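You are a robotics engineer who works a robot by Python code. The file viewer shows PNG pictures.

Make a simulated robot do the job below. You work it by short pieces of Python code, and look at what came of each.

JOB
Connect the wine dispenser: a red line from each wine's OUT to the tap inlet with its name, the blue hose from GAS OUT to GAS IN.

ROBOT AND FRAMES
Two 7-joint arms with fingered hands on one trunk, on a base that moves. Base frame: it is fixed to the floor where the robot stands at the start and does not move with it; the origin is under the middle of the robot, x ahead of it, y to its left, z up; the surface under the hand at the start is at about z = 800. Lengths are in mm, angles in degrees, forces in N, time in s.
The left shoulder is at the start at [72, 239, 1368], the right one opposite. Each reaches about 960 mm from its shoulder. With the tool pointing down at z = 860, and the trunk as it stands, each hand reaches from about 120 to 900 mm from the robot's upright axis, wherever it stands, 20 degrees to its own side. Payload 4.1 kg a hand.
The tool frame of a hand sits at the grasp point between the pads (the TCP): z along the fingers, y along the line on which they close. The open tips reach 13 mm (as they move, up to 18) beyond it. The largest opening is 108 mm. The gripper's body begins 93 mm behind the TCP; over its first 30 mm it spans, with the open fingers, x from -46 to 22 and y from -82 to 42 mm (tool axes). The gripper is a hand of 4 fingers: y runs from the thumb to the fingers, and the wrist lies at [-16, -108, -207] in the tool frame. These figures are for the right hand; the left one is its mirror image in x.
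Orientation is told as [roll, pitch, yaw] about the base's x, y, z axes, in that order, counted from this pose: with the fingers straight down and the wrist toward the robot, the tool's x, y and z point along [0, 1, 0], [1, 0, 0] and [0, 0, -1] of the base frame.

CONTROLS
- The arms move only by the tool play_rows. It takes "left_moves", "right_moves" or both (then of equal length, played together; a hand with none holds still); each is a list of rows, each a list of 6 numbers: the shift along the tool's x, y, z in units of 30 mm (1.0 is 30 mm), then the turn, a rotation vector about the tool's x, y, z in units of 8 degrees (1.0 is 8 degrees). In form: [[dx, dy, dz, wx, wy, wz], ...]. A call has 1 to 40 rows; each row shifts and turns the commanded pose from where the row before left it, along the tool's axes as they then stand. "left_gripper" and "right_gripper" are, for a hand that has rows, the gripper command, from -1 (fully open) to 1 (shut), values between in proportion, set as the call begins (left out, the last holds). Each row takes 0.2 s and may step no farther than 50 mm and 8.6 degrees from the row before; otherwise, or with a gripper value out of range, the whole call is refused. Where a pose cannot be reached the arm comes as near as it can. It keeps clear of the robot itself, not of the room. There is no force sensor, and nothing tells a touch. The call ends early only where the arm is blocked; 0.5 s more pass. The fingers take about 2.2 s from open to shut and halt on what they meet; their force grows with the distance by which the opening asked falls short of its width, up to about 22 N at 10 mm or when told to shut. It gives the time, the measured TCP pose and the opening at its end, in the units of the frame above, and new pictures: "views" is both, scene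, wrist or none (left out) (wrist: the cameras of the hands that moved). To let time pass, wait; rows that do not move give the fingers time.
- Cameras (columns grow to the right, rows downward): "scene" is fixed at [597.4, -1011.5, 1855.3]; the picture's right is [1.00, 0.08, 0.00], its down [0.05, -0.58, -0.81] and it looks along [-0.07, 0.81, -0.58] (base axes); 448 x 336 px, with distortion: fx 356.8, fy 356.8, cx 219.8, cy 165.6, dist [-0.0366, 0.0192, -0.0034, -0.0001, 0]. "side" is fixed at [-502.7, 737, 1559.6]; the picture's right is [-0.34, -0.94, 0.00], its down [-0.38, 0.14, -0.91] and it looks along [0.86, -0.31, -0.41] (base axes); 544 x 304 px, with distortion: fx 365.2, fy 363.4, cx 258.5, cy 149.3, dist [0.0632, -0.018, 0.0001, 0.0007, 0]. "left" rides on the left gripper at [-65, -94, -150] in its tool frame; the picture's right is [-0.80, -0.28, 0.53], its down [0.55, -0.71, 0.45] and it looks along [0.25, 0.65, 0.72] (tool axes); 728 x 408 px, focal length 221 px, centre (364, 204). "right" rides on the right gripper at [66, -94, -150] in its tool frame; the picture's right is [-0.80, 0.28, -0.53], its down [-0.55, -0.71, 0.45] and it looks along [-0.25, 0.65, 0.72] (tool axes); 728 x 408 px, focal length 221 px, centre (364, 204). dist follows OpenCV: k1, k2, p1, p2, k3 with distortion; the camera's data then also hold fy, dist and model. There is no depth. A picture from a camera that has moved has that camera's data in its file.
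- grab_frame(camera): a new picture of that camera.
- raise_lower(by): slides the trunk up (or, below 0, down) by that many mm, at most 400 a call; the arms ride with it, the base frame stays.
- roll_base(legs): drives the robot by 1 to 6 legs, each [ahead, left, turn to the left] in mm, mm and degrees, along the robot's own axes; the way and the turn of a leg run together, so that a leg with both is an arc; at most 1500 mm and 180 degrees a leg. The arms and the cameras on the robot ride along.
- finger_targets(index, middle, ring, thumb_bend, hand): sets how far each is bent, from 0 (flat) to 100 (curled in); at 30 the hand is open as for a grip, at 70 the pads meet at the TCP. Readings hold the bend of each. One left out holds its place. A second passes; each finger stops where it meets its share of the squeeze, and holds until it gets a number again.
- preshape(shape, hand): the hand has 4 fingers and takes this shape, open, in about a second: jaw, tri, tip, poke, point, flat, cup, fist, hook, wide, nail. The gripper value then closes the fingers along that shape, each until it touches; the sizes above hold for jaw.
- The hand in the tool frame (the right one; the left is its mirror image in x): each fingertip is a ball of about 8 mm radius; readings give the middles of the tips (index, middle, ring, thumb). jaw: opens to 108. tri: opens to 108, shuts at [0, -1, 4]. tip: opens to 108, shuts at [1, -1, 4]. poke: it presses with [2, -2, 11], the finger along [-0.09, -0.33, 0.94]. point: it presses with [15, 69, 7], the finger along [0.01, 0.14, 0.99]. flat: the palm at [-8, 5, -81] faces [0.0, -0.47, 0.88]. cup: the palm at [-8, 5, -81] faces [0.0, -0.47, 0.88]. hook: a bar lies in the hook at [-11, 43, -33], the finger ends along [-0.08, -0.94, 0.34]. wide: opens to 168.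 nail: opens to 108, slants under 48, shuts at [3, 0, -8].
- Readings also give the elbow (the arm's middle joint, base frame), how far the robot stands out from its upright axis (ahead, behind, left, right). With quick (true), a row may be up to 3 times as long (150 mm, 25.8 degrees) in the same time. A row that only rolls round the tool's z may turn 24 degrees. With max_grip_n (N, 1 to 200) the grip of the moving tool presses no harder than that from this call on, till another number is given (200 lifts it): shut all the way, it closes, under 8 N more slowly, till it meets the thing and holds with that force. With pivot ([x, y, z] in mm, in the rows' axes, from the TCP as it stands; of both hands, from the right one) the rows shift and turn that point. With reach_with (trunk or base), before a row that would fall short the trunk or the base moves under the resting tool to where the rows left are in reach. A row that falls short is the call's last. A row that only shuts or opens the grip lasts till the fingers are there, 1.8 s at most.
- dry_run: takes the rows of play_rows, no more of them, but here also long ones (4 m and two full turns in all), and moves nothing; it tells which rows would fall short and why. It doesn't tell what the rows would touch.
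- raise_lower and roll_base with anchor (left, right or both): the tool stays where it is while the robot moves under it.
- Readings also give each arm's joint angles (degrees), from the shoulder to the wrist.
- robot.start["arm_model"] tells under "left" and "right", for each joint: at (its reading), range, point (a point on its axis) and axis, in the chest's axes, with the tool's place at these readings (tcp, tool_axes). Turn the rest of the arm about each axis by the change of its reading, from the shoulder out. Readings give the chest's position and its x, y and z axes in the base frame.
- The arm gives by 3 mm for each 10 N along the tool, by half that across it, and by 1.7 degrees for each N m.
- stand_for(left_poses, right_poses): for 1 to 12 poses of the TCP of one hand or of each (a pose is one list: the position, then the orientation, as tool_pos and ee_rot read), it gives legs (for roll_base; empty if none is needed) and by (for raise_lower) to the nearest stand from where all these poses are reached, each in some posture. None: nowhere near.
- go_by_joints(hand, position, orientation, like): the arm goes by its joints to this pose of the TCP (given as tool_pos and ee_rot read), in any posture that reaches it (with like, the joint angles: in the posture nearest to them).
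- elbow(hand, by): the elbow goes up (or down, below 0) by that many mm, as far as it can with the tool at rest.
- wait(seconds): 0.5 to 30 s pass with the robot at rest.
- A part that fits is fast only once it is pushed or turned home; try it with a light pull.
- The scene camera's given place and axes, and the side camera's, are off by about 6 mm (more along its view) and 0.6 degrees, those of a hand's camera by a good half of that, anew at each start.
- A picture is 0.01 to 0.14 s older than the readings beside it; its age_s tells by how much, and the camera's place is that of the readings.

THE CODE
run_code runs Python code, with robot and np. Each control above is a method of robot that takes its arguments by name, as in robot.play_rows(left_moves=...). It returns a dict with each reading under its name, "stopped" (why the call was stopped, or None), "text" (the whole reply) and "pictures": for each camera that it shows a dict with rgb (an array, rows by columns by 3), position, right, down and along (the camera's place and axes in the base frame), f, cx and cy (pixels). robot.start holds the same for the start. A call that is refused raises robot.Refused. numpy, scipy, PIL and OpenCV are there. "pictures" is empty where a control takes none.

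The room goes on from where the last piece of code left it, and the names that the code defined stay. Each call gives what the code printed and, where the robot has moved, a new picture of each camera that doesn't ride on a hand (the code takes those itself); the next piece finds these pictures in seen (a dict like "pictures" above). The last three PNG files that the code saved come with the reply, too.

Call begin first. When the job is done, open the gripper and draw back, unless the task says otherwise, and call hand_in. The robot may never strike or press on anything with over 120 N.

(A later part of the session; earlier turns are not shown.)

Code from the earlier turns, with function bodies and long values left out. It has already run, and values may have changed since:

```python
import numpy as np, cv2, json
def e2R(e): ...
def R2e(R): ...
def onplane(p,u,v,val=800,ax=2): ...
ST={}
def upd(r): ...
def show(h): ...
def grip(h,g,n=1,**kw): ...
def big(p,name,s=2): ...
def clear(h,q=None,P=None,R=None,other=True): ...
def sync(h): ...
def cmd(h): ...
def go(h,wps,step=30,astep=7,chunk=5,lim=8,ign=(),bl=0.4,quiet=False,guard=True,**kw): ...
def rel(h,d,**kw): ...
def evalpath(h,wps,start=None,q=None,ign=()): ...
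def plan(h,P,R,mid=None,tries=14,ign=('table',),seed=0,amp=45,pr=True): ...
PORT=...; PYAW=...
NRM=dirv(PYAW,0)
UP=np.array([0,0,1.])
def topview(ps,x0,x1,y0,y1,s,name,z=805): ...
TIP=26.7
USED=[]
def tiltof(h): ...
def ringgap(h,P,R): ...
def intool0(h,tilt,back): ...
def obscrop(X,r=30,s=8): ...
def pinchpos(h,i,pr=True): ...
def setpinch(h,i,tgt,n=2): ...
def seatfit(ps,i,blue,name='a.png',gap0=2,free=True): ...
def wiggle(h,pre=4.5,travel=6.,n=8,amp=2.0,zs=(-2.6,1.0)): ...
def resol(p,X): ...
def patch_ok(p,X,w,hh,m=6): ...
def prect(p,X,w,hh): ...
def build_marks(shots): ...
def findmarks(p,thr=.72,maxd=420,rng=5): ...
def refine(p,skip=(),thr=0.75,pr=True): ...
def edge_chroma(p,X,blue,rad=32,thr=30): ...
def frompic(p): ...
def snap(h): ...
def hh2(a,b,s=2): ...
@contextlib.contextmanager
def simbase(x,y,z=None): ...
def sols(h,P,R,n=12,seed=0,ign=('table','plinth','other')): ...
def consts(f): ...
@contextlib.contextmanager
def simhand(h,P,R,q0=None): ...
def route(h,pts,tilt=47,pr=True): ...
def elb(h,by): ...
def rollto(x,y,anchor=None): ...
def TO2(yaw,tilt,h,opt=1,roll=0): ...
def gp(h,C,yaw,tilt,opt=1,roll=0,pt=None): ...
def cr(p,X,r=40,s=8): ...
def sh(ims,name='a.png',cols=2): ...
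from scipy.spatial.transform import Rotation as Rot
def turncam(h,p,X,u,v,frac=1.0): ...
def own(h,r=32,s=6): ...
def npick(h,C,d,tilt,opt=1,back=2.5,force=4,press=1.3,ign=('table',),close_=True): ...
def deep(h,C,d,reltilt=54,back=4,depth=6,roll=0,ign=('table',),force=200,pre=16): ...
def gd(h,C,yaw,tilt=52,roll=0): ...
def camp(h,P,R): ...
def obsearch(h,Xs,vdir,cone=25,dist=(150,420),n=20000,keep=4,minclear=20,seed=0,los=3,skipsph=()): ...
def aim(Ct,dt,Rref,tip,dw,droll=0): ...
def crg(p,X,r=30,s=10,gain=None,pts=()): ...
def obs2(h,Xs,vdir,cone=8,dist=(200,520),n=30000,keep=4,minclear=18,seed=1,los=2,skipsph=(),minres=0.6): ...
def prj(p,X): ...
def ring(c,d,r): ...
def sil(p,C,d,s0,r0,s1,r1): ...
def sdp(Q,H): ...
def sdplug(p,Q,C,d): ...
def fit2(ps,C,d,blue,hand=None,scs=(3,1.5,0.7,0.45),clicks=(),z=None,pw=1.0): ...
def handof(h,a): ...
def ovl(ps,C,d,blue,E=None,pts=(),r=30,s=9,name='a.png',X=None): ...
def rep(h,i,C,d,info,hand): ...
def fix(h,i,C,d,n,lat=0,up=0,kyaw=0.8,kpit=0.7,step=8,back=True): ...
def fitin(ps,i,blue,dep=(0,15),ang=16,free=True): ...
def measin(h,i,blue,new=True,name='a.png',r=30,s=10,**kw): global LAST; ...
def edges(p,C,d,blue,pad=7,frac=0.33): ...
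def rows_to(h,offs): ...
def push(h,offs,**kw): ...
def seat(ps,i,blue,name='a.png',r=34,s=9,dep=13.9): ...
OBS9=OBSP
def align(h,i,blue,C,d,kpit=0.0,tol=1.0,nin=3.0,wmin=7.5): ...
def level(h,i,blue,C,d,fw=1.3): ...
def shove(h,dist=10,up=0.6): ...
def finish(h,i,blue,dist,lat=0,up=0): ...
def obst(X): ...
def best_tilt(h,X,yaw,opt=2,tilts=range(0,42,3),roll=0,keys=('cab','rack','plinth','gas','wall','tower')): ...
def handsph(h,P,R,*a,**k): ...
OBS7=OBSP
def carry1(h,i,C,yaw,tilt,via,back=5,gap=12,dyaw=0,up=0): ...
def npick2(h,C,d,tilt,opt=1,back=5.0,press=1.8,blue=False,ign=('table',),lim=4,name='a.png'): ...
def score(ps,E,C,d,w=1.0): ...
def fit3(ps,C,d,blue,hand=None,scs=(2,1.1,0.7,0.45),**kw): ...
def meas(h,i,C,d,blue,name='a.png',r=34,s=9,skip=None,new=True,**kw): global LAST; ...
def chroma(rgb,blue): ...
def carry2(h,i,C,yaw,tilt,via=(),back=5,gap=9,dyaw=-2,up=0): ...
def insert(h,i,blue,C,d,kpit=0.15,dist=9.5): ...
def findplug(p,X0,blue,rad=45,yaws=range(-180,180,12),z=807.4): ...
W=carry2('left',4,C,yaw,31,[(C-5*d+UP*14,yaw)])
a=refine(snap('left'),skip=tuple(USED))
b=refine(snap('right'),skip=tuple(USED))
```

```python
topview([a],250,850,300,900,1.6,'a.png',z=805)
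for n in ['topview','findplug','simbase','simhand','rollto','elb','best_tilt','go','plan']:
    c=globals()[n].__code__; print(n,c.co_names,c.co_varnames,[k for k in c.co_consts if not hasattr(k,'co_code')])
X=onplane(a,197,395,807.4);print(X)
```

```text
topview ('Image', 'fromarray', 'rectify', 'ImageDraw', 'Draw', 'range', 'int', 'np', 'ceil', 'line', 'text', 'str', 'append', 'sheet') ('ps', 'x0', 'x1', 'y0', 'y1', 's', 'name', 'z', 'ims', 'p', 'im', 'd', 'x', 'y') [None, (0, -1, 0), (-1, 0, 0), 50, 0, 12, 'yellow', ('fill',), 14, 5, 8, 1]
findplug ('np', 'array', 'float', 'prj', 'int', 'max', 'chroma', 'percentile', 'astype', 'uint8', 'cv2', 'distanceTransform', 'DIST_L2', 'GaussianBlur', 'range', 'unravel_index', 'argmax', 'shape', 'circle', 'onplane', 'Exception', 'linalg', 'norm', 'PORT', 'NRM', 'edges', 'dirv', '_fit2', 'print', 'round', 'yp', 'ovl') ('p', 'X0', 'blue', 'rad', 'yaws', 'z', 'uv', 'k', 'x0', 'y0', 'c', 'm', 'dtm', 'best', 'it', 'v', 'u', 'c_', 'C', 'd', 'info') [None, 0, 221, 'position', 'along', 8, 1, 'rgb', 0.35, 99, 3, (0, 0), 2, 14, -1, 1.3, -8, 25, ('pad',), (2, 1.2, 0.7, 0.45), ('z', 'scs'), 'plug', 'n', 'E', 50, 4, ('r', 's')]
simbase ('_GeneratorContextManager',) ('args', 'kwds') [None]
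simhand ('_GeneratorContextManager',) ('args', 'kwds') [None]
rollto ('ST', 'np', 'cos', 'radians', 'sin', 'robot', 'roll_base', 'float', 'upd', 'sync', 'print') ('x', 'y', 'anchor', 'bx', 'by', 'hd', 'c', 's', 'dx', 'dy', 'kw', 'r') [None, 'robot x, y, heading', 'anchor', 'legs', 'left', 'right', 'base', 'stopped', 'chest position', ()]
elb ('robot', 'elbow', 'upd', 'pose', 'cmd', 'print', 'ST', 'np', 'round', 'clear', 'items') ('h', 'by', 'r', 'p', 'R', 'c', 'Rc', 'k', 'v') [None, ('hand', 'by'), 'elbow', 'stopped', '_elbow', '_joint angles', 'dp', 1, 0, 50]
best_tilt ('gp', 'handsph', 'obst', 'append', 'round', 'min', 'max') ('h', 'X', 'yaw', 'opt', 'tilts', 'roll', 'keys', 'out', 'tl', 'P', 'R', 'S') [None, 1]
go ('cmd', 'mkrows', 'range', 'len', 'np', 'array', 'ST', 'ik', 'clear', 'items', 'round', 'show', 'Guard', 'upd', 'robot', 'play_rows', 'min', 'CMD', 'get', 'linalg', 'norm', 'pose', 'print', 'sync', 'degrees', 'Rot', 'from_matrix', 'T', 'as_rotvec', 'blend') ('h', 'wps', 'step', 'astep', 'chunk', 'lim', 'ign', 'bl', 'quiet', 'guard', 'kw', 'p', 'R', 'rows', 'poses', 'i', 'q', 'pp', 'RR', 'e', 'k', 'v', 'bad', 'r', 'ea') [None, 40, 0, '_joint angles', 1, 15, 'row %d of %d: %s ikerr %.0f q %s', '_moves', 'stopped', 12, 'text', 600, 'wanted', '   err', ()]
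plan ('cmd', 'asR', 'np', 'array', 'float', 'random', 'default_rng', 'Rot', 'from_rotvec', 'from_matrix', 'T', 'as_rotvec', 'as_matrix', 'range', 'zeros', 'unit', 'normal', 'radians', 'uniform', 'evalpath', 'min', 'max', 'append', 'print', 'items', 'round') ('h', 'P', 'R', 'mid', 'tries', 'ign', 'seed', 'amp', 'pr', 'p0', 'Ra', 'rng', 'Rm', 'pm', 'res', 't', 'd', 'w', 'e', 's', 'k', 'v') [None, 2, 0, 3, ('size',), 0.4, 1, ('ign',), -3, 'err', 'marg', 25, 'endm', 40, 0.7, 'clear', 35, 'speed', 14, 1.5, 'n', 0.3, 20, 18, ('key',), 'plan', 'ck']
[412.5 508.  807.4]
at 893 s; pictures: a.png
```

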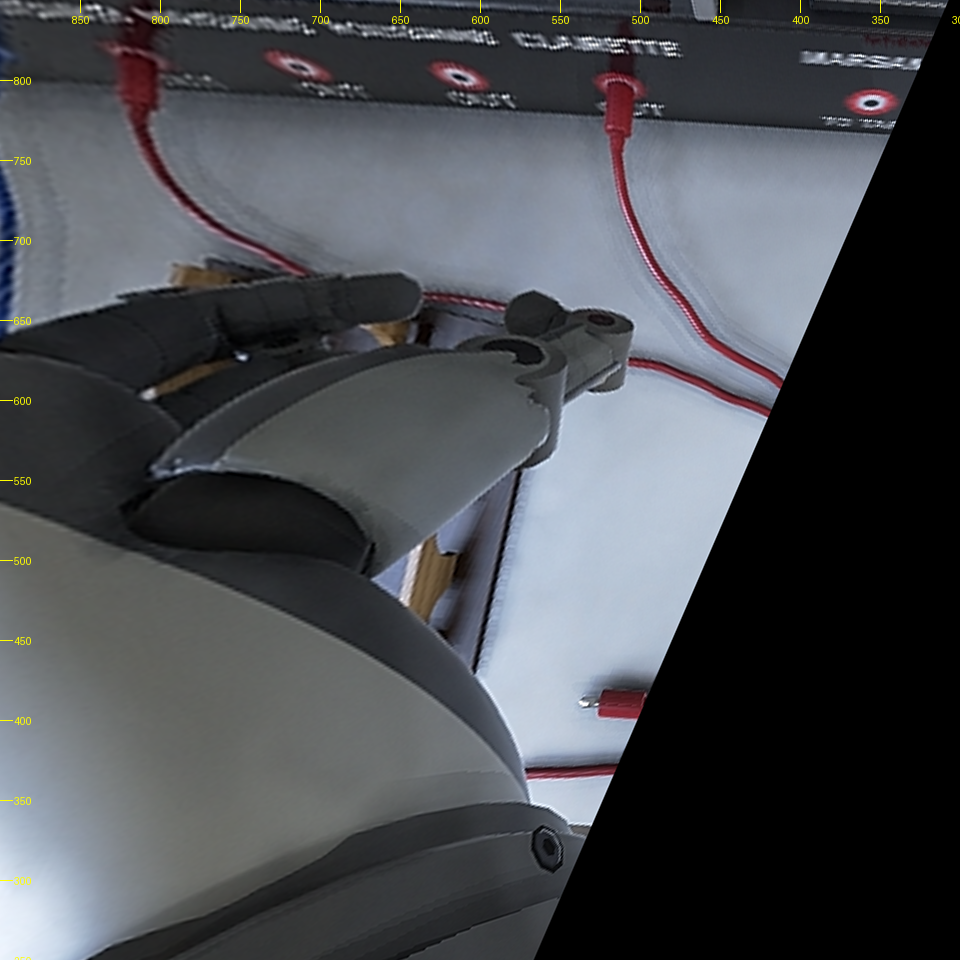

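```python
CD=np.array([412.,510.,809.5])
ptL=np.array([-1.5,-0.5,-8.4])
for bx in (89,0,-60):
  with simbase(bx,304):
    for hy in (50,60,70):
      for tl in (15,30):
        P,R=gp('left',CD,hy,tl,2,pt=ptL)
        try:
            e=evalpath('left',[(P+UP*60,R),(P,R)],ign=('table',))
            print(bx,hy,tl,{k:(np.round(v,0) if k!='ck' else v) for k,v in e.items() if k in('err','marg','clear','ck','q','elb')})
        except Exception as ex: print(ex)
```

```text
89 50 15 {'err': np.float64(29.0), 'marg': np.float64(0.0), 'clear': np.float64(69.0), 'ck': ('rack', 14, 10), 'q': array([ -13.,  -23.,  -17.,  102.,  -60., -115.,  141.]), 'elb': array([112., 383., 956.])}
89 50 30 {'err': np.float64(2.0), 'marg': np.float64(0.0), 'clear': np.float64(68.0), 'ck': ('rack', 14, 10), 'q': array([ -17.,  -22.,  -22.,   98.,  -68., -110.,  154.]), 'elb': array([ 91., 386., 958.])}
89 60 15 {'err': np.float64(48.0), 'marg': np.float64(0.0), 'clear': np.float64(72.0), 'ck': ('rack', 14, 11), 'q': array([ -13.,  -23.,  -15.,  102.,  -57., -115.,  149.]), 'elb': array([113., 384., 956.])}
89 60 30 {'err': np.float64(24.0), 'marg': np.float64(0.0), 'clear': np.float64(72.0), 'ck': ('rack', 14, 11), 'q': array([ -13.,  -23.,  -19.,   96.,  -65., -115.,  161.]), 'elb': array([113., 382., 956.])}
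89 70 15 {'err': np.float64(66.0), 'marg': np.float64(0.0), 'clear': np.float64(76.0), 'ck': ('rack', 14, 13), 'q': array([ -13.,  -23.,  -14.,  103.,  -54., -115.,  158.]), 'elb': array([114., 385., 955.])}
89 70 30 {'err': np.float64(45.0), 'marg': np.float64(0.0), 'clear': np.float64(76.0), 'ck': ('rack', 14, 12), 'q': array([ -13.,  -23.,  -17.,   96.,  -62., -115.,  168.]), 'elb': array([115., 383., 956.])}
0 50 15 {'err': np.float64(35.0), 'marg': np.float64(0.0), 'clear': np.float64(69.0), 'ck': ('rack', 14, 10), 'q': array([   3.,  -23.,   -7.,   90.,  -57., -115.,  142.]), 'elb': array([111., 388., 954.])}
0 50 30 {'err': np.float64(7.0), 'marg': np.float64(0.0), 'clear': np.float64(68.0), 'ck': ('rack', 14, 10), 'q': array([  -1.,  -23.,  -13.,   87.,  -65., -111.,  154.]), 'elb': array([ 91., 389., 952.])}
0 60 15 {'err': np.float64(53.0), 'marg': np.float64(0.0), 'clear': np.float64(72.0), 'ck': ('rack', 14, 11), 'q': array([   3.,  -23.,   -5.,   89.,  -55., -115.,  150.]), 'elb': array([115., 389., 955.])}
0 60 30 {'err': np.float64(29.0), 'marg': np.float64(0.0), 'clear': np.float64(72.0), 'ck': ('rack', 14, 11), 'q': array([   3.,  -23.,   -9.,   84.,  -62., -115.,  162.]), 'elb': array([110., 387., 955.])}
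0 70 15 {'err': np.float64(71.0), 'marg': np.float64(0.0), 'clear': np.float64(76.0), 'ck': ('rack', 14, 13), 'q': array([   4.,  -23.,   -3.,   89.,  -52., -115.,  159.]), 'elb': array([121., 390., 955.])}
0 70 30 {'err': np.float64(50.0), 'marg': np.float64(0.0), 'clear': np.float64(76.0), 'ck': ('rack', 14, 12), 'q': array([   4.,  -23.,   -7.,   83.,  -59., -115.,  169.]), 'elb': array([118., 388., 955.])}
-60 50 15 {'err': np.float64(31.0), 'marg': np.float64(0.0), 'clear': np.float64(69.0), 'ck': ('rack', 14, 10), 'q': array([  15.,  -23.,    2.,   79.,  -56., -115.,  143.]), 'elb': array([116., 388., 968.])}
-60 50 30 {'err': np.float64(5.0), 'marg': np.float64(0.0), 'clear': np.float64(68.0), 'ck': ('rack', 14, 10), 'q': array([  10.,  -23.,   -5.,   77.,  -63., -110.,  155.]), 'elb': array([ 91., 389., 961.])}
-60 60 15 {'err': np.float64(49.0), 'marg': np.float64(0.0), 'clear': np.float64(72.0), 'ck': ('rack', 14, 11), 'q': array([  17.,  -23.,    5.,   77.,  -54., -115.,  151.]), 'elb': array([126., 388., 971.])}
-60 60 30 {'err': np.float64(26.0), 'marg': np.float64(0.0), 'clear': np.float64(72.0), 'ck': ('rack', 14, 11), 'q': array([  15.,  -23.,   -1.,   73.,  -60., -115.,  163.]), 'elb': array([115., 386., 969.])}
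-60 70 15 {'err': np.float64(66.0), 'marg': np.float64(0.0), 'clear': np.float64(76.0), 'ck': ('rack', 14, 13), 'q': array([  19.,  -23.,    9.,   74.,  -51., -115.,  160.]), 'elb': array([140., 388., 976.])}
-60 70 30 {'err': np.float64(46.0), 'marg': np.float64(0.0), 'clear': np.float64(76.0), 'ck': ('rack', 14, 12), 'q': array([  17.,  -23.,    3.,   70.,  -58., -115.,  171.]), 'elb': array([129., 387., 973.])}
at 893 s; pictures: none, as the robot has not moved
```

```python
def ev(h,W,ign=('table',),**k):
    e=evalpath(h,W,ign=ign,**k)
    return 'err %.0f marg %.0f clear %.0f %s q %s elb %s'%(e['err'],e['marg'],e['clear'],e['ck'],np.round(e['q']),np.round(e['elb']))
for bx,by in ((89,220),(89,150),(30,220),(30,150)):
  with simbase(bx,by):
    for hy in (55,65,75):
      for tl in (31,):
        P,R=gp('left',CD,hy,tl,2,pt=ptL)
        print(bx,by,hy,tl,ev('left',[(P+UP*60,R),(P,R)]))
```

```text
89 220 55 31 err 0 marg 0 clear 70 ('rack', 14, 10) q [ -14.  -17.  -12.  103.  -63. -109.  151.] elb [102. 336. 943.]
89 220 65 31 err 6 marg 0 clear 74 ('rack', 14, 12) q [ -10.  -23.   -4.   99.  -66. -111.  154.] elb [132. 309. 950.]
89 220 75 31 err 28 marg 0 clear 77 ('rack', 14, 13) q [  -6.  -23.   -0.   97.  -64. -115.  161.] elb [154. 308. 950.]
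89 150 55 31 err 0 marg 0 clear 70 ('rack', 14, 10) q [ -13.  -11.   -7.  106.  -57. -108.  146.] elb [105. 313. 930.]
89 150 65 31 err 0 marg 0 clear 74 ('rack', 14, 12) q [  -8.  -17.    2.  102.  -62. -109.  149.] elb [140. 276. 937.]
89 150 75 31 err 0 marg 0 clear 77 ('rack', 14, 13) q [  -1.  -23.   13.   98.  -66. -109.  152.] elb [177. 247. 947.]
30 220 55 31 err 0 marg 0 clear 70 ('rack', 14, 10) q [  -4.  -18.   -6.   95.  -63. -109.  150.] elb [102. 334. 940.]
30 220 65 31 err 7 marg 0 clear 74 ('rack', 14, 12) q [   1.  -23.    2.   91.  -66. -111.  155.] elb [132. 311. 950.]
30 220 75 31 err 28 marg 0 clear 77 ('rack', 14, 13) q [   5.  -23.    7.   88.  -64. -115.  162.] elb [155. 310. 954.]
30 150 55 31 err 0 marg 0 clear 70 ('rack', 14, 10) q [  -3.  -11.   -3.   98.  -57. -108.  146.] elb [105. 312. 927.]
30 150 65 31 err 0 marg 0 clear 74 ('rack', 14, 12) q [   2.  -17.    7.   93.  -62. -109.  149.] elb [139. 279. 938.]
30 150 75 31 err 0 marg 0 clear 77 ('rack', 14, 13) q [   9.  -22.   18.   89.  -66. -109.  153.] elb [174. 254. 952.]
at 893 s; pictures: none, as the robot has not moved
```

```python
ptR=np.array([1.5,-0.5,-8.4])
PE,RE=gp('right',np.array([303.,-99,809.5]),-90,20,1,pt=ptR); print(PE,R2e(RE))
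PD,RD=gp('left',CD,90,30,1,pt=ptL); print(PD,R2e(RD))
W1=[(np.array([600.,130,1080]),cmd('right')[1])]
print(ev('right',W1))
W2=plan('right',np.array([420.,-80,1000]),e2R([0,0,0]),mid=None)
W3=plan('left',PD+UP*130,RD)
```

```text
[ 303.5 -103.3  802.1] [-20.   0.   0.]
[412.5 515.5 803. ] [30. -0. -0.]
err 0 marg 23 clear 79 ('bot1', 34, 0) q [  67.   69. -112.   97. -124.  -79.  146.] elb [ 413. -236. 1288.]
plan right {'err': np.float64(22.0), 'marg': np.float64(0.0), 'clear': np.float64(79.0), 'ck': ('tower', 15, 0), 'speed': np.float64(12.0), 'q': array([  81.,  116., -147.,  144.,  -26.,  -33.,  113.]), 'n': np.int64(20), 'endm': np.float64(0.0), 'elb': array([ 136., -304., 1412.])}
plan left {'err': np.float64(0.0), 'marg': np.float64(0.0), 'clear': np.float64(115.0), 'ck': ('rack', 14, 7), 'speed': np.float64(11.0), 'q': array([-21.,   1., -44., 138., -54., -94.,   5.]), 'n': np.int64(16), 'endm': np.float64(6.0), 'elb': array([ 42., 518., 937.])}
at 893 s; pictures: none, as the robot has not moved
```

```python
go('right',[(np.array([640.,160,1080]),cmd('right')[1])],quiet=True)
rollto(0,304)
elb('right',-200)
show('right');show('left')
W2=plan('right',np.array([400.,-80,1000]),e2R([0,0,0]))
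W3=plan('left',PD+UP*130,RD)
```

```text
base None [-4.7, 305.4, 0.2] [2.5, 302.6, 1302.7]
elbow None [248.3, -251.3, 1171.4] [  34.   64.  -56.   98. -153.  -56.  171.] dp [-0.2 -1.   0.7] {}
right [ 549.1  158.6 1077.3] [-90.1 -45.1 136.6] w 30.3 elb [ 248.3 -251.3 1171.4] q [  33.5   64.4  -56.3   97.5 -152.9  -56.1  170.9] t 898.1
left [552.3 510.1 967.3] [-28.    0.1  83.4] w 27.2 elb [200.7 560.  939.5] q [  15.8    5.7  -30.9  115.2  -35.9 -115.9  108.4] t 898.1
plan right {'err': np.float64(3.0), 'marg': np.float64(0.0), 'clear': np.float64(172.0), 'ck': ('bot1', 37, 0), 'speed': np.float64(23.0), 'q': array([  93.,  105., -147.,  144.,   -4.,  -42.,  105.]), 'n': np.int64(18), 'endm': np.float64(0.0), 'elb': array([ 124., -307., 1411.])}
plan left {'err': np.float64(0.0), 'marg': np.float64(0.0), 'clear': np.float64(120.0), 'ck': ('rack', 14, 7), 'speed': np.float64(11.0), 'q': array([ -7.,  -3., -33., 130., -46., -96.,   1.]), 'n': np.int64(16), 'endm': np.float64(14.0), 'elb': array([ 47., 500., 921.])}
at 898 s; pictures: scene, side
```

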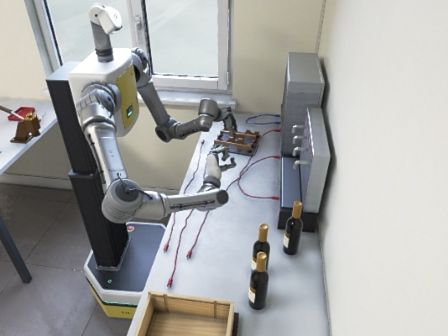

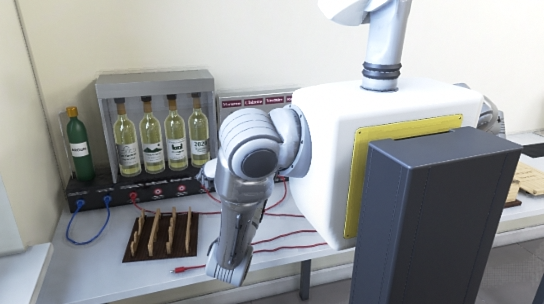

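```python
go('left',W3,quiet=True); show('left')
W=plan('right',np.array([520.,60,1030]),e2R([-35,-10,85]))
go('right',W,quiet=True); show('right')
elb('right',-200)
W2=plan('right',np.array([400.,-80,1000]),e2R([0,0,0]))
```

```text
t: 899.5
left_tool_pos: [520.3, 513.2, 957.5]
left_ee_rot: [-8.2, 1.8, 67.7]
left_grip_width: 27.2
left_shape: nail
left_bend: [69.0, 93.0, 95.0, 29.0]
left_fingertips: [[-1.1, 21.5, -6.6], [8.3, -4.1, -50.7], [26.9, -7.8, -59.7], [0.3, -21.9, -9.3]]
left_joint angles: [15.0, -7.1, -17.6, 114.9, -41.9, -115.5, 69.8]
left_elbow: [188.6, 483.2, 946.5]
left hand out of reach, approached as far as the arm can: row 5 (row 5: the arm would meet the robot's body; short by 9.0 mm and 7.0 degrees)
right_tool_pos: [547.6, 160.6, 1077.5]
right_ee_rot: [-90.1, -45.1, 136.6]
right_grip_width: 30.3
right_sh
wanted [508.1 512.5 955.5]
Traceback (most recent call last):
  File "code233", line 1, in <module>
    go('left',W3,quiet=True); show('left')
    ~~^^^^^^^^^^^^^^^^^^^^^^
Guard: stopped
at 900 s; pictures: scene, side
```

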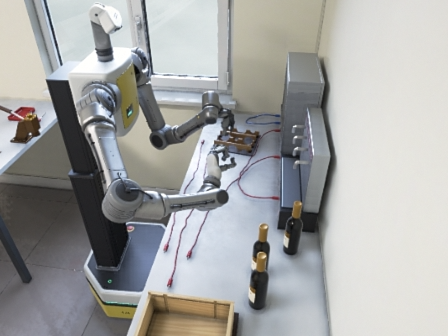

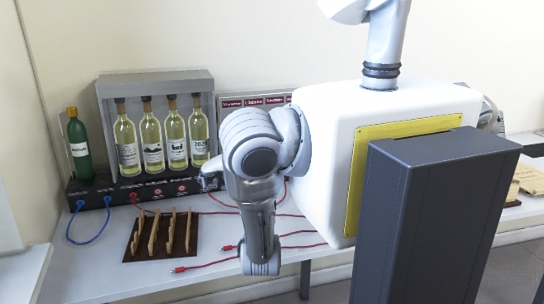

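```python
sync('left')
elb('left',110)
W3=plan('left',PD+UP*130,RD)
go('left',W3,quiet=True); show('left')
W=plan('right',np.array([520.,60,1030]),e2R([-35,-10,85]))
go('right',W,quiet=True); show('right')
elb('right',-200)
W2=plan('right',np.array([400.,-80,1000]),e2R([0,0,0]))
```

```text
elbow None [188.6, 483.2, 946.5] [  15.   -7.  -18.  115.  -42. -116.   70.] dp [ 0.2 -0.2  0.1] {}
plan left {'err': np.float64(0.0), 'marg': np.float64(0.0), 'clear': np.float64(125.0), 'ck': ('rack', 14, 7), 'speed': np.float64(7.0), 'q': array([  -4.,    3.,  -37.,  130.,  -43., -101.,    8.]), 'n': np.int64(14), 'endm': np.float64(14.0), 'elb': array([ 65., 544., 920.])}
t: 900.9
left_tool_pos: [519.6, 511.6, 958.1]
left_ee_rot: [-8.2, 1.8, 67.7]
left_grip_width: 27.2
left_shape: nail
left_bend: [69.0, 93.0, 95.0, 29.0]
left_fingertips: [[-1.1, 21.5, -6.6], [8.3, -4.1, -50.7], [26.9, -7.8, -59.7], [0.3, -21.9, -9.3]]
left_joint angles: [14.7, -7.1, -17.6, 115.1, -41.9, -115.4, 69.8]
left_elbow: [190.6, 482.9, 946.3]
left hand out of reach, approached as far as the arm can: row 1 (row 1: the arm would meet the robot's body; short by 7.0 mm and 6.0 degrees)
right_tool_pos: [547.7, 160.2, 1077.4]
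right_ee_rot: [-90.1, -45.2, 136.6]
right_grip_width: 30.3
right_sh
wanted [486.6 513.9 949.8]
Traceback (most recent call last):
  File "code234", line 4, in <module>
    go('left',W3,quiet=True); show('left')
    ~~^^^^^^^^^^^^^^^^^^^^^^
Guard: stopped
at 901 s; pictures: scene, side
```

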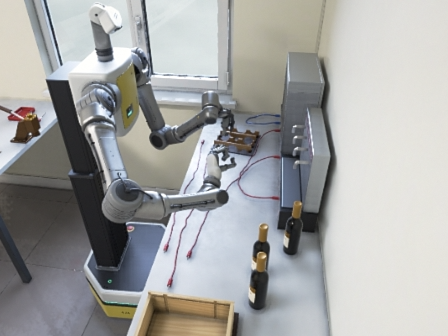

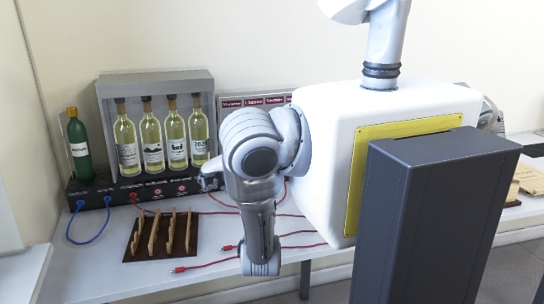

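```python
sync('left')
P,R=cmd('left')
Rn=Rot.from_euler('y',-22,degrees=True).as_matrix()@R
W=[(P+np.array([70,0,0]),Rn)]
print(ev('left',W))
go('left',W,quiet=True); show('left')
elb('left',130)
W3=plan('left',PD+UP*130,RD)
```

```text
err 0 marg 17 clear 122 ('rack', 14, 3) q [ 11.  -4. -20. 111. -43. -91.  87.] elb [167. 500. 935.]
left [588.3 514.3 959.5] [-28.1  -6.5  68.4] w 27.2 elb [173.2 536.2 935.8] q [ 12.    1.2 -24.2 112.  -40.1 -95.9  91. ] t 902.2
elbow None [291.7, 738.7, 1057.9] [  34.   38.  -62.  120.   -3. -114.  139.] dp [-1.   2.   1.1] {}
plan left {'err': np.float64(0.0), 'marg': np.float64(0.0), 'clear': np.float64(123.0), 'ck': ('rack', 14, 0), 'speed': np.float64(10.0), 'q': array([  66.,   47., -114.,  144.,   21., -115.,  110.]), 'n': np.int64(14), 'endm': np.float64(0.0), 'elb': array([ 398.,  738., 1219.])}
at 904 s; pictures: scene, side
```

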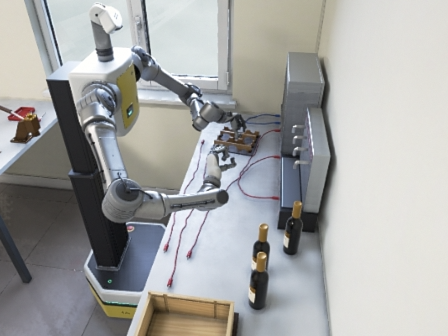

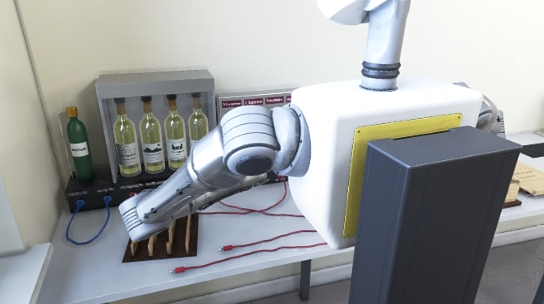

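```python
def dragW(h,pts,tilt,opt):
    pt=ptL if h=='left' else ptR
    return [gp(h,np.array(c,float),y,tilt,opt,pt=pt) for c,y in pts]
dr=[((412,505,809.5),90),((420,503,822),88),((520,495,822),60),((640,505,824),45),((715,582,822),25),((718,584,809.5),25)]
Wd=dragW('left',dr,30,1)
for bx,bz in ((0,1303),(0,1400),(-60,1400),(-60,1303)):
    with simbase(bx,304,bz):
        Wm=[(cmd('left')[0]+np.array([0,0,0]),e2R([0,-15,30])),(PD+UP*90,RD),(PD,RD)]
        print(bx,bz,ev('left',Wm)); print('    ',ev('left',Wm+Wd))
```

```text
0 1303 err 0 marg 0 clear 73 ('rack', 12, 16) q [  49.   42. -112.  124.    6. -106.  103.] elb [ 347.  737. 1117.]
     err 0 marg 0 clear -3 ('rack', 9, 29) q [ 53.  51. -92.  66. -32.   3.  72.] elb [ 348.  777. 1172.]
0 1400 err 0 marg 9 clear 73 ('rack', 12, 16) q [  35.   37. -104.  105.   -5.  -96.   96.] elb [ 286.  727. 1142.]
     err 0 marg 9 clear -3 ('rack', 9, 29) q [ 38.  35. -66.  43. -46.  15.  61.] elb [ 316.  712. 1158.]
-60 1400 err 0 marg 15 clear 73 ('rack', 12, 16) q [  39.   36. -101.   99.   -0.  -90.   93.] elb [ 249.  716. 1154.]
     err 0 marg 8 clear -3 ('rack', 9, 29) q [ 48.  20. -89.  10.  -1.  27.  37.] elb [ 306.  602. 1158.]
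-60 1303 err 0 marg 5 clear 73 ('rack', 12, 16) q [  43.   42.  -97.  116.    3. -101.   89.] elb [ 262.  745. 1094.]
     err 0 marg 5 clear -3 ('rack', 9, 29) q [ 57.  43. -98.  54.  -2.   7.  48.] elb [ 321.  731. 1166.]
at 904 s; pictures: none, as the robot has not moved
```

```python
upd(robot.raise_lower(by=80)); sync('left'); sync('right'); print(ST['chest position'])
Wm=[(cmd('left')[0]+np.array([-30,0,-40]),e2R([0,-15,30])),(PD+UP*110,RD)]
print(ev('left',Wm))
go('left',Wm,quiet=True); show('left')
W=plan('right',np.array([520.,60,1030]),e2R([-35,-10,85]))
go('right',W,quiet=True); show('right')
elb('right',-200)
W2=plan('right',np.array([400.,-80,950]),e2R([0,0,0]))
```

```text
[1.8, 303.8, 1382.9]
err 0 marg 4 clear 117 ('rack', 14, 12) q [  41.   44. -100.  127.    0. -111.   91.] elb [ 309.  757. 1170.]
left [413.4 515.3 912.5] [30.2 -0.7  0. ] w 27.1 elb [ 308.7  756.8 1166.4] q [  40.6   43.3 -100.2  127.4   -0.7 -111.6   91.4] t 909.4
plan right {'err': np.float64(0.0), 'marg': np.float64(10.0), 'clear': np.float64(195.0), 'ck': ('bot1', 37, 0), 'speed': np.float64(21.0), 'q': array([ 21.,  74., -50., 111., -77.,  16.,  95.]), 'n': np.int64(12), 'endm': np.float64(33.0), 'elb': array([ 177., -293., 1279.])}
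right [ 517.1   58.5 1030.2] [-35.2 -10.2  85.1] w 30.3 elb [ 119.  -242.3 1156.5] q [  3.1  54.9 -15.6 110.5 -94.1  42.3  98.2] t 914.0
elbow None [122.3, -14.0, 1011.3] [   4.   10.   23.  112. -118.   90.   82.] dp [-1.1  1.3  0.1] {}
plan right {'err': np.float64(0.0), 'marg': np.float64(12.0), 'clear': np.float64(190.0), 'ck': ('bot1', 12, 11), 'speed': np.float64(6.0), 'q': array([  -8.,   -1.,   41.,  126., -152.,   89.,  145.]), 'n': np.int64(15), 'endm': np.float64(12.0), 'elb': array([  33.,   50., 1002.])}
at 916 s; pictures: scene, side
```

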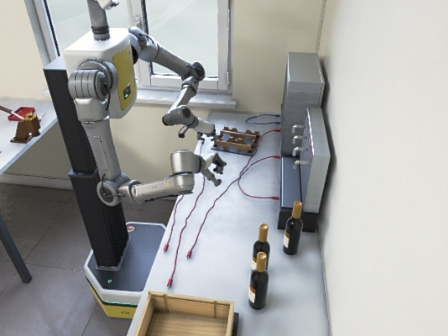

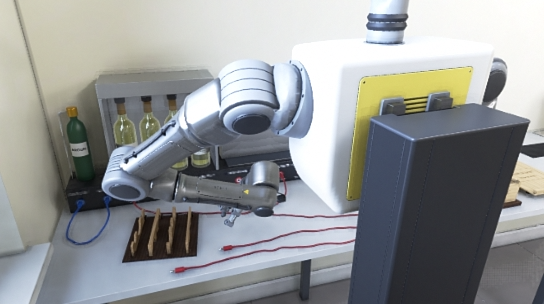

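```python
r=robot.go_by_joints(hand='right',position=[430,-30,1040],orientation=[-20,-10,0],like=[20,35,-70,120,0,-100,70])
upd(r); sync('right'); print(r['stopped']); show('right')
print(clear('right'))
b=refine(snap('right'),skip=tuple(USED)); a=refine(snap('left'),skip=tuple(USED))
topview([b],230,830,-400,400,1.2,'b.png',z=805)
topview([a],250,850,300,900,1.5,'a.png',z=805)
```

```text
None
right [ 429.9  -30.1 1041.3] [-20.1 -10.1   0.2] w 30.3 elb [  67.4 -202.6 1109.1] q [ -4.5  47.3 -35.  143.9 -13.9 -90.4  44.9] t 919.6
{'bot0': (313.41561001024024, 10), 'bot1': (235.30979381734295, 12), 'bot2': (312.34775605469326, 12), 'plinth': (331.00734196802387, 14), 'cab': (536.0754494946694, 7), 'tower': (321.71352734883993, 10), 'gas': (934.1024428818718, 0), 'wall': (931.5923761855917, 16), 'sill': (943.457093597781, 0), 'table': (237.70046298477882, 15), 'rack': (599.5829418388244, 0), 'crate': (264.811311872015, 27), 'other': (269.4874417166306, 0)}
refine: no landmarks
refine: no landmarks
at 920 s; pictures: scene, side, b.png, a.png
```

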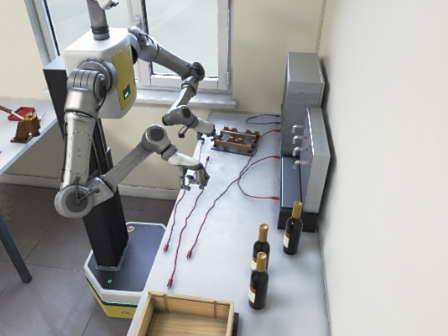

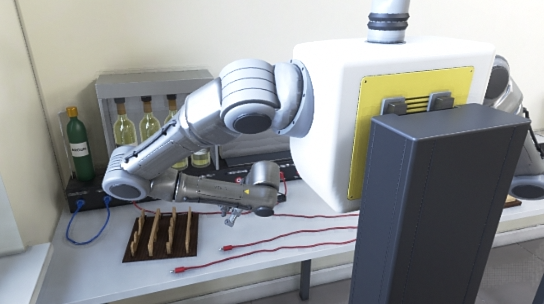

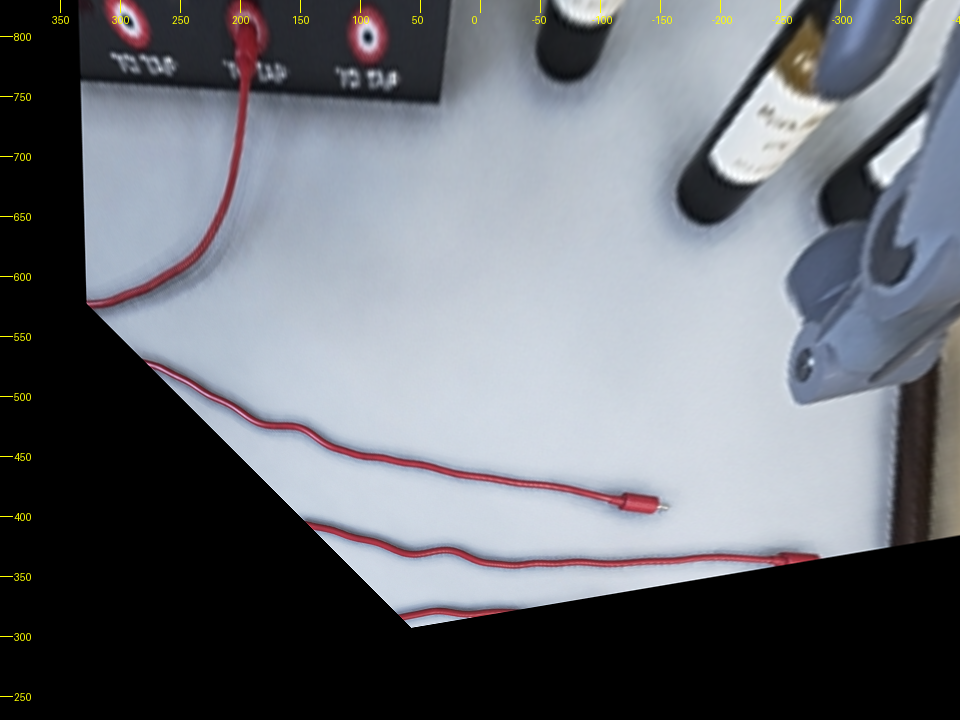

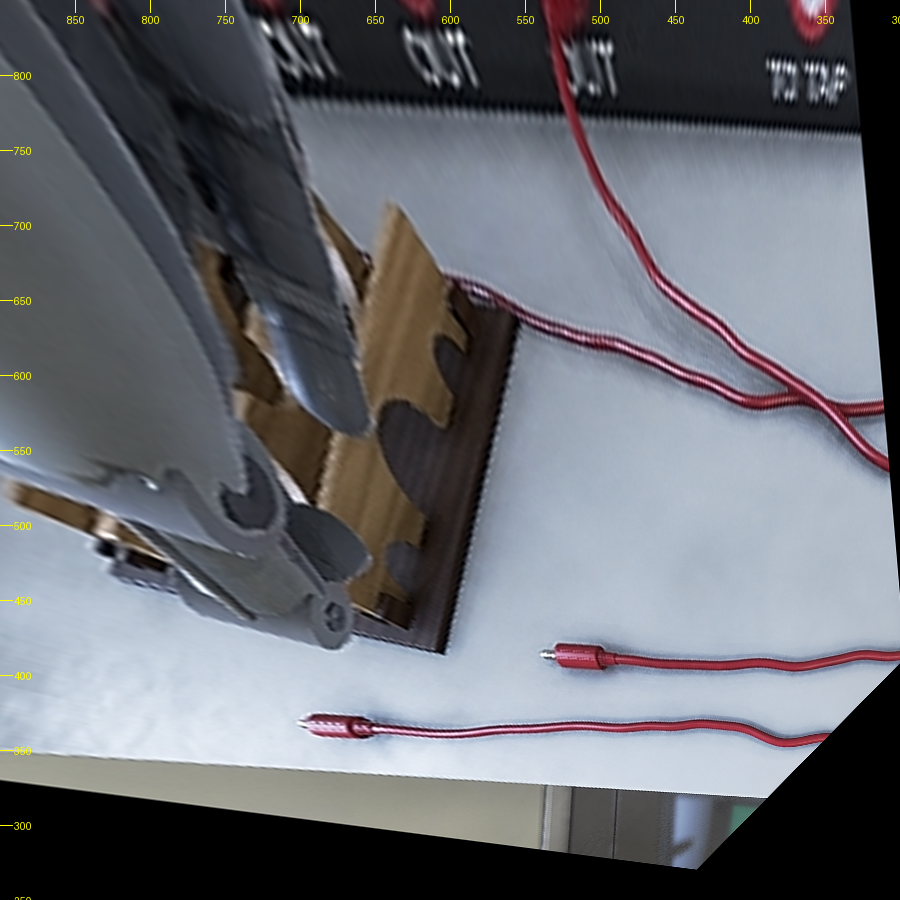

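```python
PE,RE=gp('right',np.array([312.,-99,809.5]),-90,20,1,pt=ptR)
W=[(PE+UP*80,RE)]
print(ev('right',W+[(PE,RE),(PE+np.array([5,-165,0]),RE)]))
go('right',W,quiet=True); show('right')
b=refine(snap('right'),skip=tuple(USED))
topview([b],230,630,-400,100,2,'b.png',z=805)
CE,dE=findplug(b,np.array([312.,-99,807.4]),False,yaws=range(-120,-59,10))[:2]
```

```text
err 0 marg 4 clear 60 ('crate', 12, 16) q [-29.  58. -24. 100. -19. -31.  61.] elb [ -65. -248. 1193.]
right [ 310.5 -102.3  882.9] [-19.8   0.1  -0.2] w 30.3 elb [ -74.9 -219.6 1164.6] q [-29.1  52.2 -32.2 128.3 -21.  -62.   52.9] t 922.3
refine: no landmarks
plug [ 315.9 -107.7  807.4] [-93.   -1.4] [77]
at 922 s; pictures: scene, side, b.png, a.png
```

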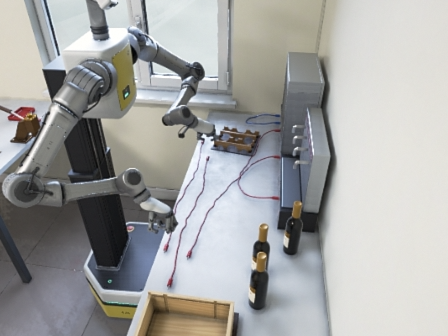

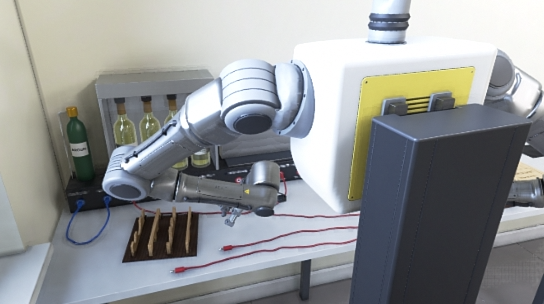

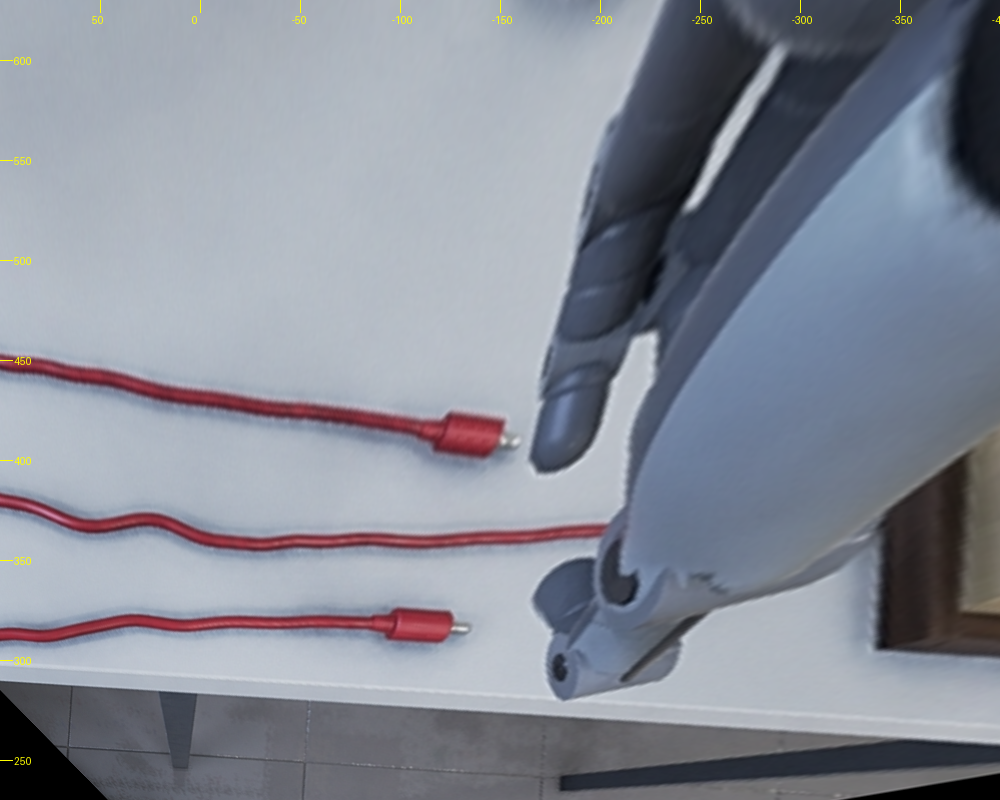

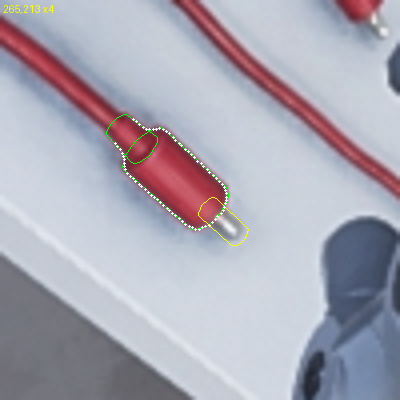

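```python
out=npick2('right',CE,dE,20,opt=1,back=5,press=3)
print(out); show('right')
```

```text
off [-1.7  0.  -0. ] lag z 0.9 mid z 810.0 ax 5.2 lat -0.5 yaw -0.7 map ax 5.7 lat -1.5 [70]
None
right [ 318.9 -107.3  801.9] [-20.3  -0.3  -3.1] w 29.6 elb [ -66.7 -183.3 1122.5] q [-25.5  44.3 -34.2 112.4 -27.1 -54.9  57.2] t 925.5
at 925 s; pictures: scene, side, a.png
```

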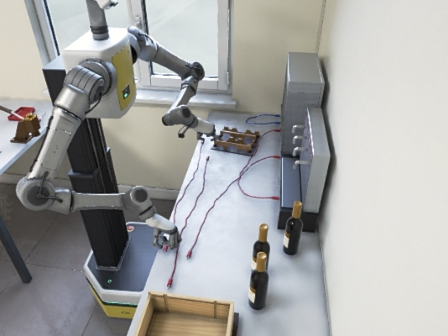

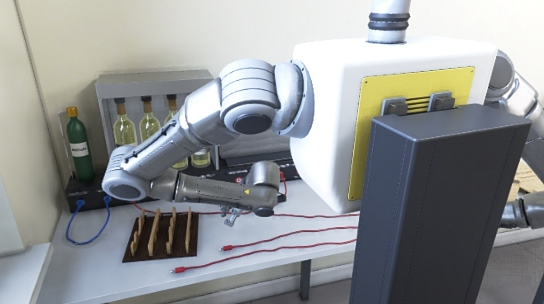

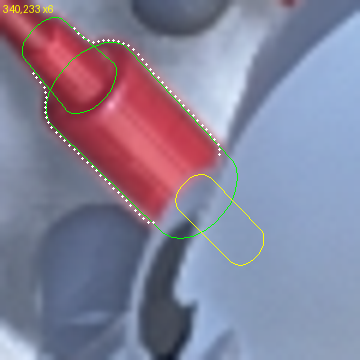

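```python
GP=0.846
grip('right',GP,max_grip_n=200); print(ST['right_grip_width'])
P,R=cmd('right')
W=[(P+UP*10,R),(P+UP*10+np.array([-3,-160,0]),R),(P+UP*3.5+np.array([-3,-165,0]),R)]
go('right',W,ign=('table',),chunk=40,step=12,lim=2,quiet=True); print(ST['right_grip_width'])
a=refine(snap('left'),skip=tuple(USED)); b=snap('right')
topview([a],250,650,300,800,2,'a.png',z=805); big(b,'b.png',1)
```

```text
16.4
14.5
refine: no landmarks
at 930 s; pictures: scene, side, a.png, b.png
```

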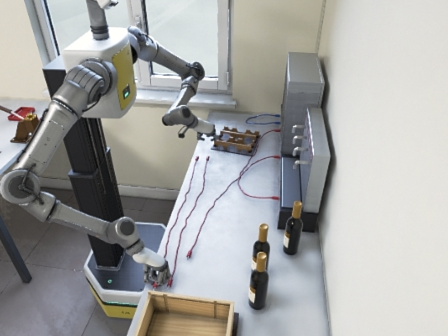

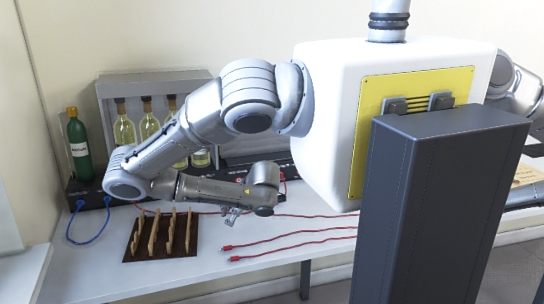

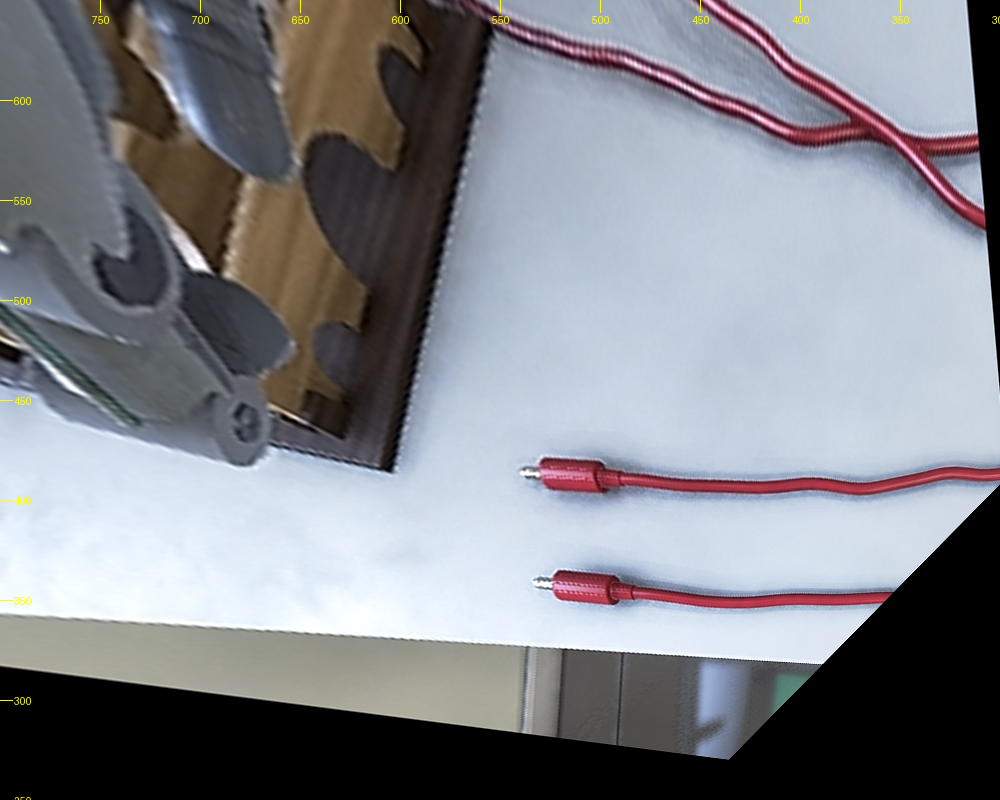

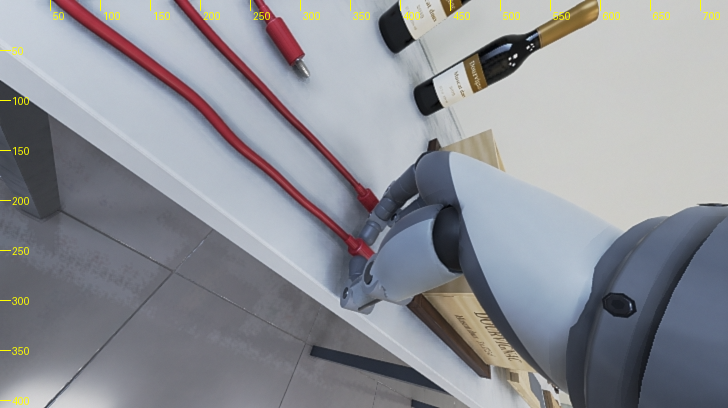

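```python
grip('right',0.48,max_grip_n=200)
rel('right',UP*40,ign=('table',),quiet=True)
rel('right',np.array([90,170,110.]),quiet=True)
print(OBS7[0],R2e(OBS7[1]),OBS9[0],R2e(OBS9[1]))
def seatpose(h,i,tilt,opt,n=0,back=5):
    pt=ptL if h=='left' else ptR
    return gp(h,PORT[i]+NRM*(n-TIP-back),PYAW,tilt,opt,pt=pt)
for i in (5,6):
  for tl in (40,46,52):
    P,R=seatpose('left',i,tl,1,n=14)
    S=handsph('left',P,R) if True else None
    print(i,tl,np.round(P),np.round(R2e(R)),ringgap('left',P,R),{k:(round(v[0]),v[1]) for k,v in clear('left',P=P,R=R,other=False).items() if k in('rack','plinth','cab')})
```

```text
[ 697.4  687.7 1067.8] [-109.3   10.9  132.1] [ 745.7  662.3 1055.7] [-90.  -44.9 136.3]
5 40 [771. 592. 835.] [ 40.   0. -94.] 1.8449876422837233 {'plinth': (8, 12), 'cab': (13, 12), 'rack': (32, 0)}
5 46 [772. 592. 835.] [ 46.   0. -94.] 6.5427552844027606 {'plinth': (8, 14), 'cab': (18, 12), 'rack': (16, 0)}
5 52 [772. 592. 836.] [ 52.  -0. -94.] 11.362764034429599 {'plinth': (8, 14), 'cab': (23, 12), 'rack': (-1, 0)}
6 40 [777. 682. 835.] [ 40.   0. -94.] 1.844987642283742 {'plinth': (8, 12), 'cab': (13, 12), 'rack': (46, 7)}
6 46 [777. 682. 835.] [ 46.   0. -94.] 6.542755284402783 {'plinth': (8, 14), 'cab': (18, 12), 'rack': (37, 5)}
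6 52 [778. 682. 836.] [ 52.  -0. -94.] 11.362764034429507 {'plinth': (8, 14), 'cab': (23, 12), 'rack': (25, 0)}
at 935 s; pictures: scene, side
```

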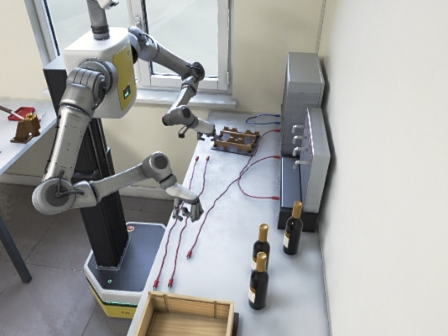

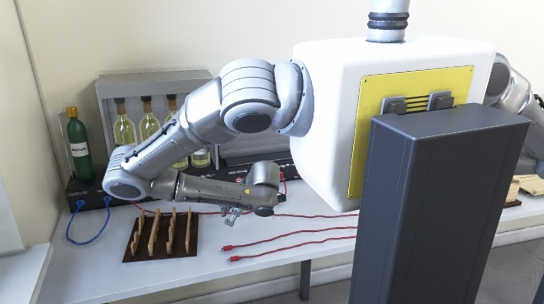

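```python
def scan(h,W,keys=('rack','plinth','cab','tower'),n=5):
    worst={}
    for (P0,R0),(P1,R1) in zip(W[:-1],W[1:]):
        rv=Rot.from_matrix(R1@R0.T).as_rotvec()
        for t in np.linspace(0,1,n):
            P=P0+(P1-P0)*t; R=Rot.from_rotvec(rv*t).as_matrix()@R0
            for k,v in clear(h,P=P,R=R,other=False).items():
                if k in keys and (k not in worst or v[0]<worst[k][0]): worst[k]=(round(v[0]),v[1],tuple(np.round(P[:2]).astype(int).tolist()))
    return worst
drD=[((412,508,809.5),90),((420,505,824),88),((520,490,824),65),((650,490,826),50),((700,535,826),40),((722,584,824),25),((724,586,809.5),25)]
drE=[((357,502,809.5),90),((365,500,826),88),((520,485,826),65),((650,485,828),55),((700,560,830),60),((715,640,830),45),((732,678,824),25),((733,680,809.5),25)]
for tl in (5,12,18,24):
    print(tl,'D',scan('left',dragW('left',drD,tl,1)))
    print(tl,'E',scan('left',dragW('left',drE,tl,1)))
for i,X in ((5,(724,586,809.5)),(6,(733,680,809.5))):
  for y in (15,25,35,45):
    print(i,y,best_tilt('left',np.array(X,float),y,2,tilts=(28,31,34,37,40)))
```

```text
5 D {'plinth': (7, 12, (726, 586)), 'cab': (14, 6, (725, 585)), 'tower': (154, 12, (702, 536)), 'rack': (17, 9, (689, 525))}
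5 E {'plinth': (4, 12, (735, 680)), 'cab': (11, 6, (735, 679)), 'tower': (167, 10, (689, 543)), 'rack': (11, 9, (689, 543))}
12 D {'plinth': (11, 12, (727, 587)), 'cab': (23, 6, (727, 587)), 'tower': (154, 12, (703, 537)), 'rack': (17, 9, (690, 526))}
12 E {'plinth': (8, 12, (736, 680)), 'cab': (19, 6, (736, 680)), 'tower': (167, 10, (690, 544)), 'rack': (10, 9, (718, 642))}
18 D {'plinth': (15, 12, (727, 587)), 'cab': (30, 6, (728, 587)), 'tower': (155, 12, (703, 537)), 'rack': (17, 9, (691, 526))}
18 E {'plinth': (12, 12, (737, 681)), 'cab': (27, 6, (737, 681)), 'tower': (167, 10, (690, 544)), 'rack': (10, 9, (718, 642))}
24 D {'plinth': (19, 12, (729, 588)), 'cab': (34, 12, (727, 586)), 'tower': (155, 12, (704, 538)), 'rack': (17, 9, (691, 527))}
24 E {'plinth': (16, 12, (737, 681)), 'cab': (31, 12, (732, 670)), 'tower': (167, 10, (690, 545)), 'rack': (8, 9, (723, 652))}
5 15 (np.float64(3.8), 28)
5 25 (np.float64(3.1), 28)
5 35 (np.float64(3.1), 37)
5 45 (np.float64(-5.1), 40)
6 15 (np.float64(-14.4), 28)
6 25 (np.float64(-5.6), 34)
6 35 (np.float64(-2.7), 34)
6 45 (np.float64(-8.1), 40)
at 935 s; pictures: none, as the robot has not moved
```

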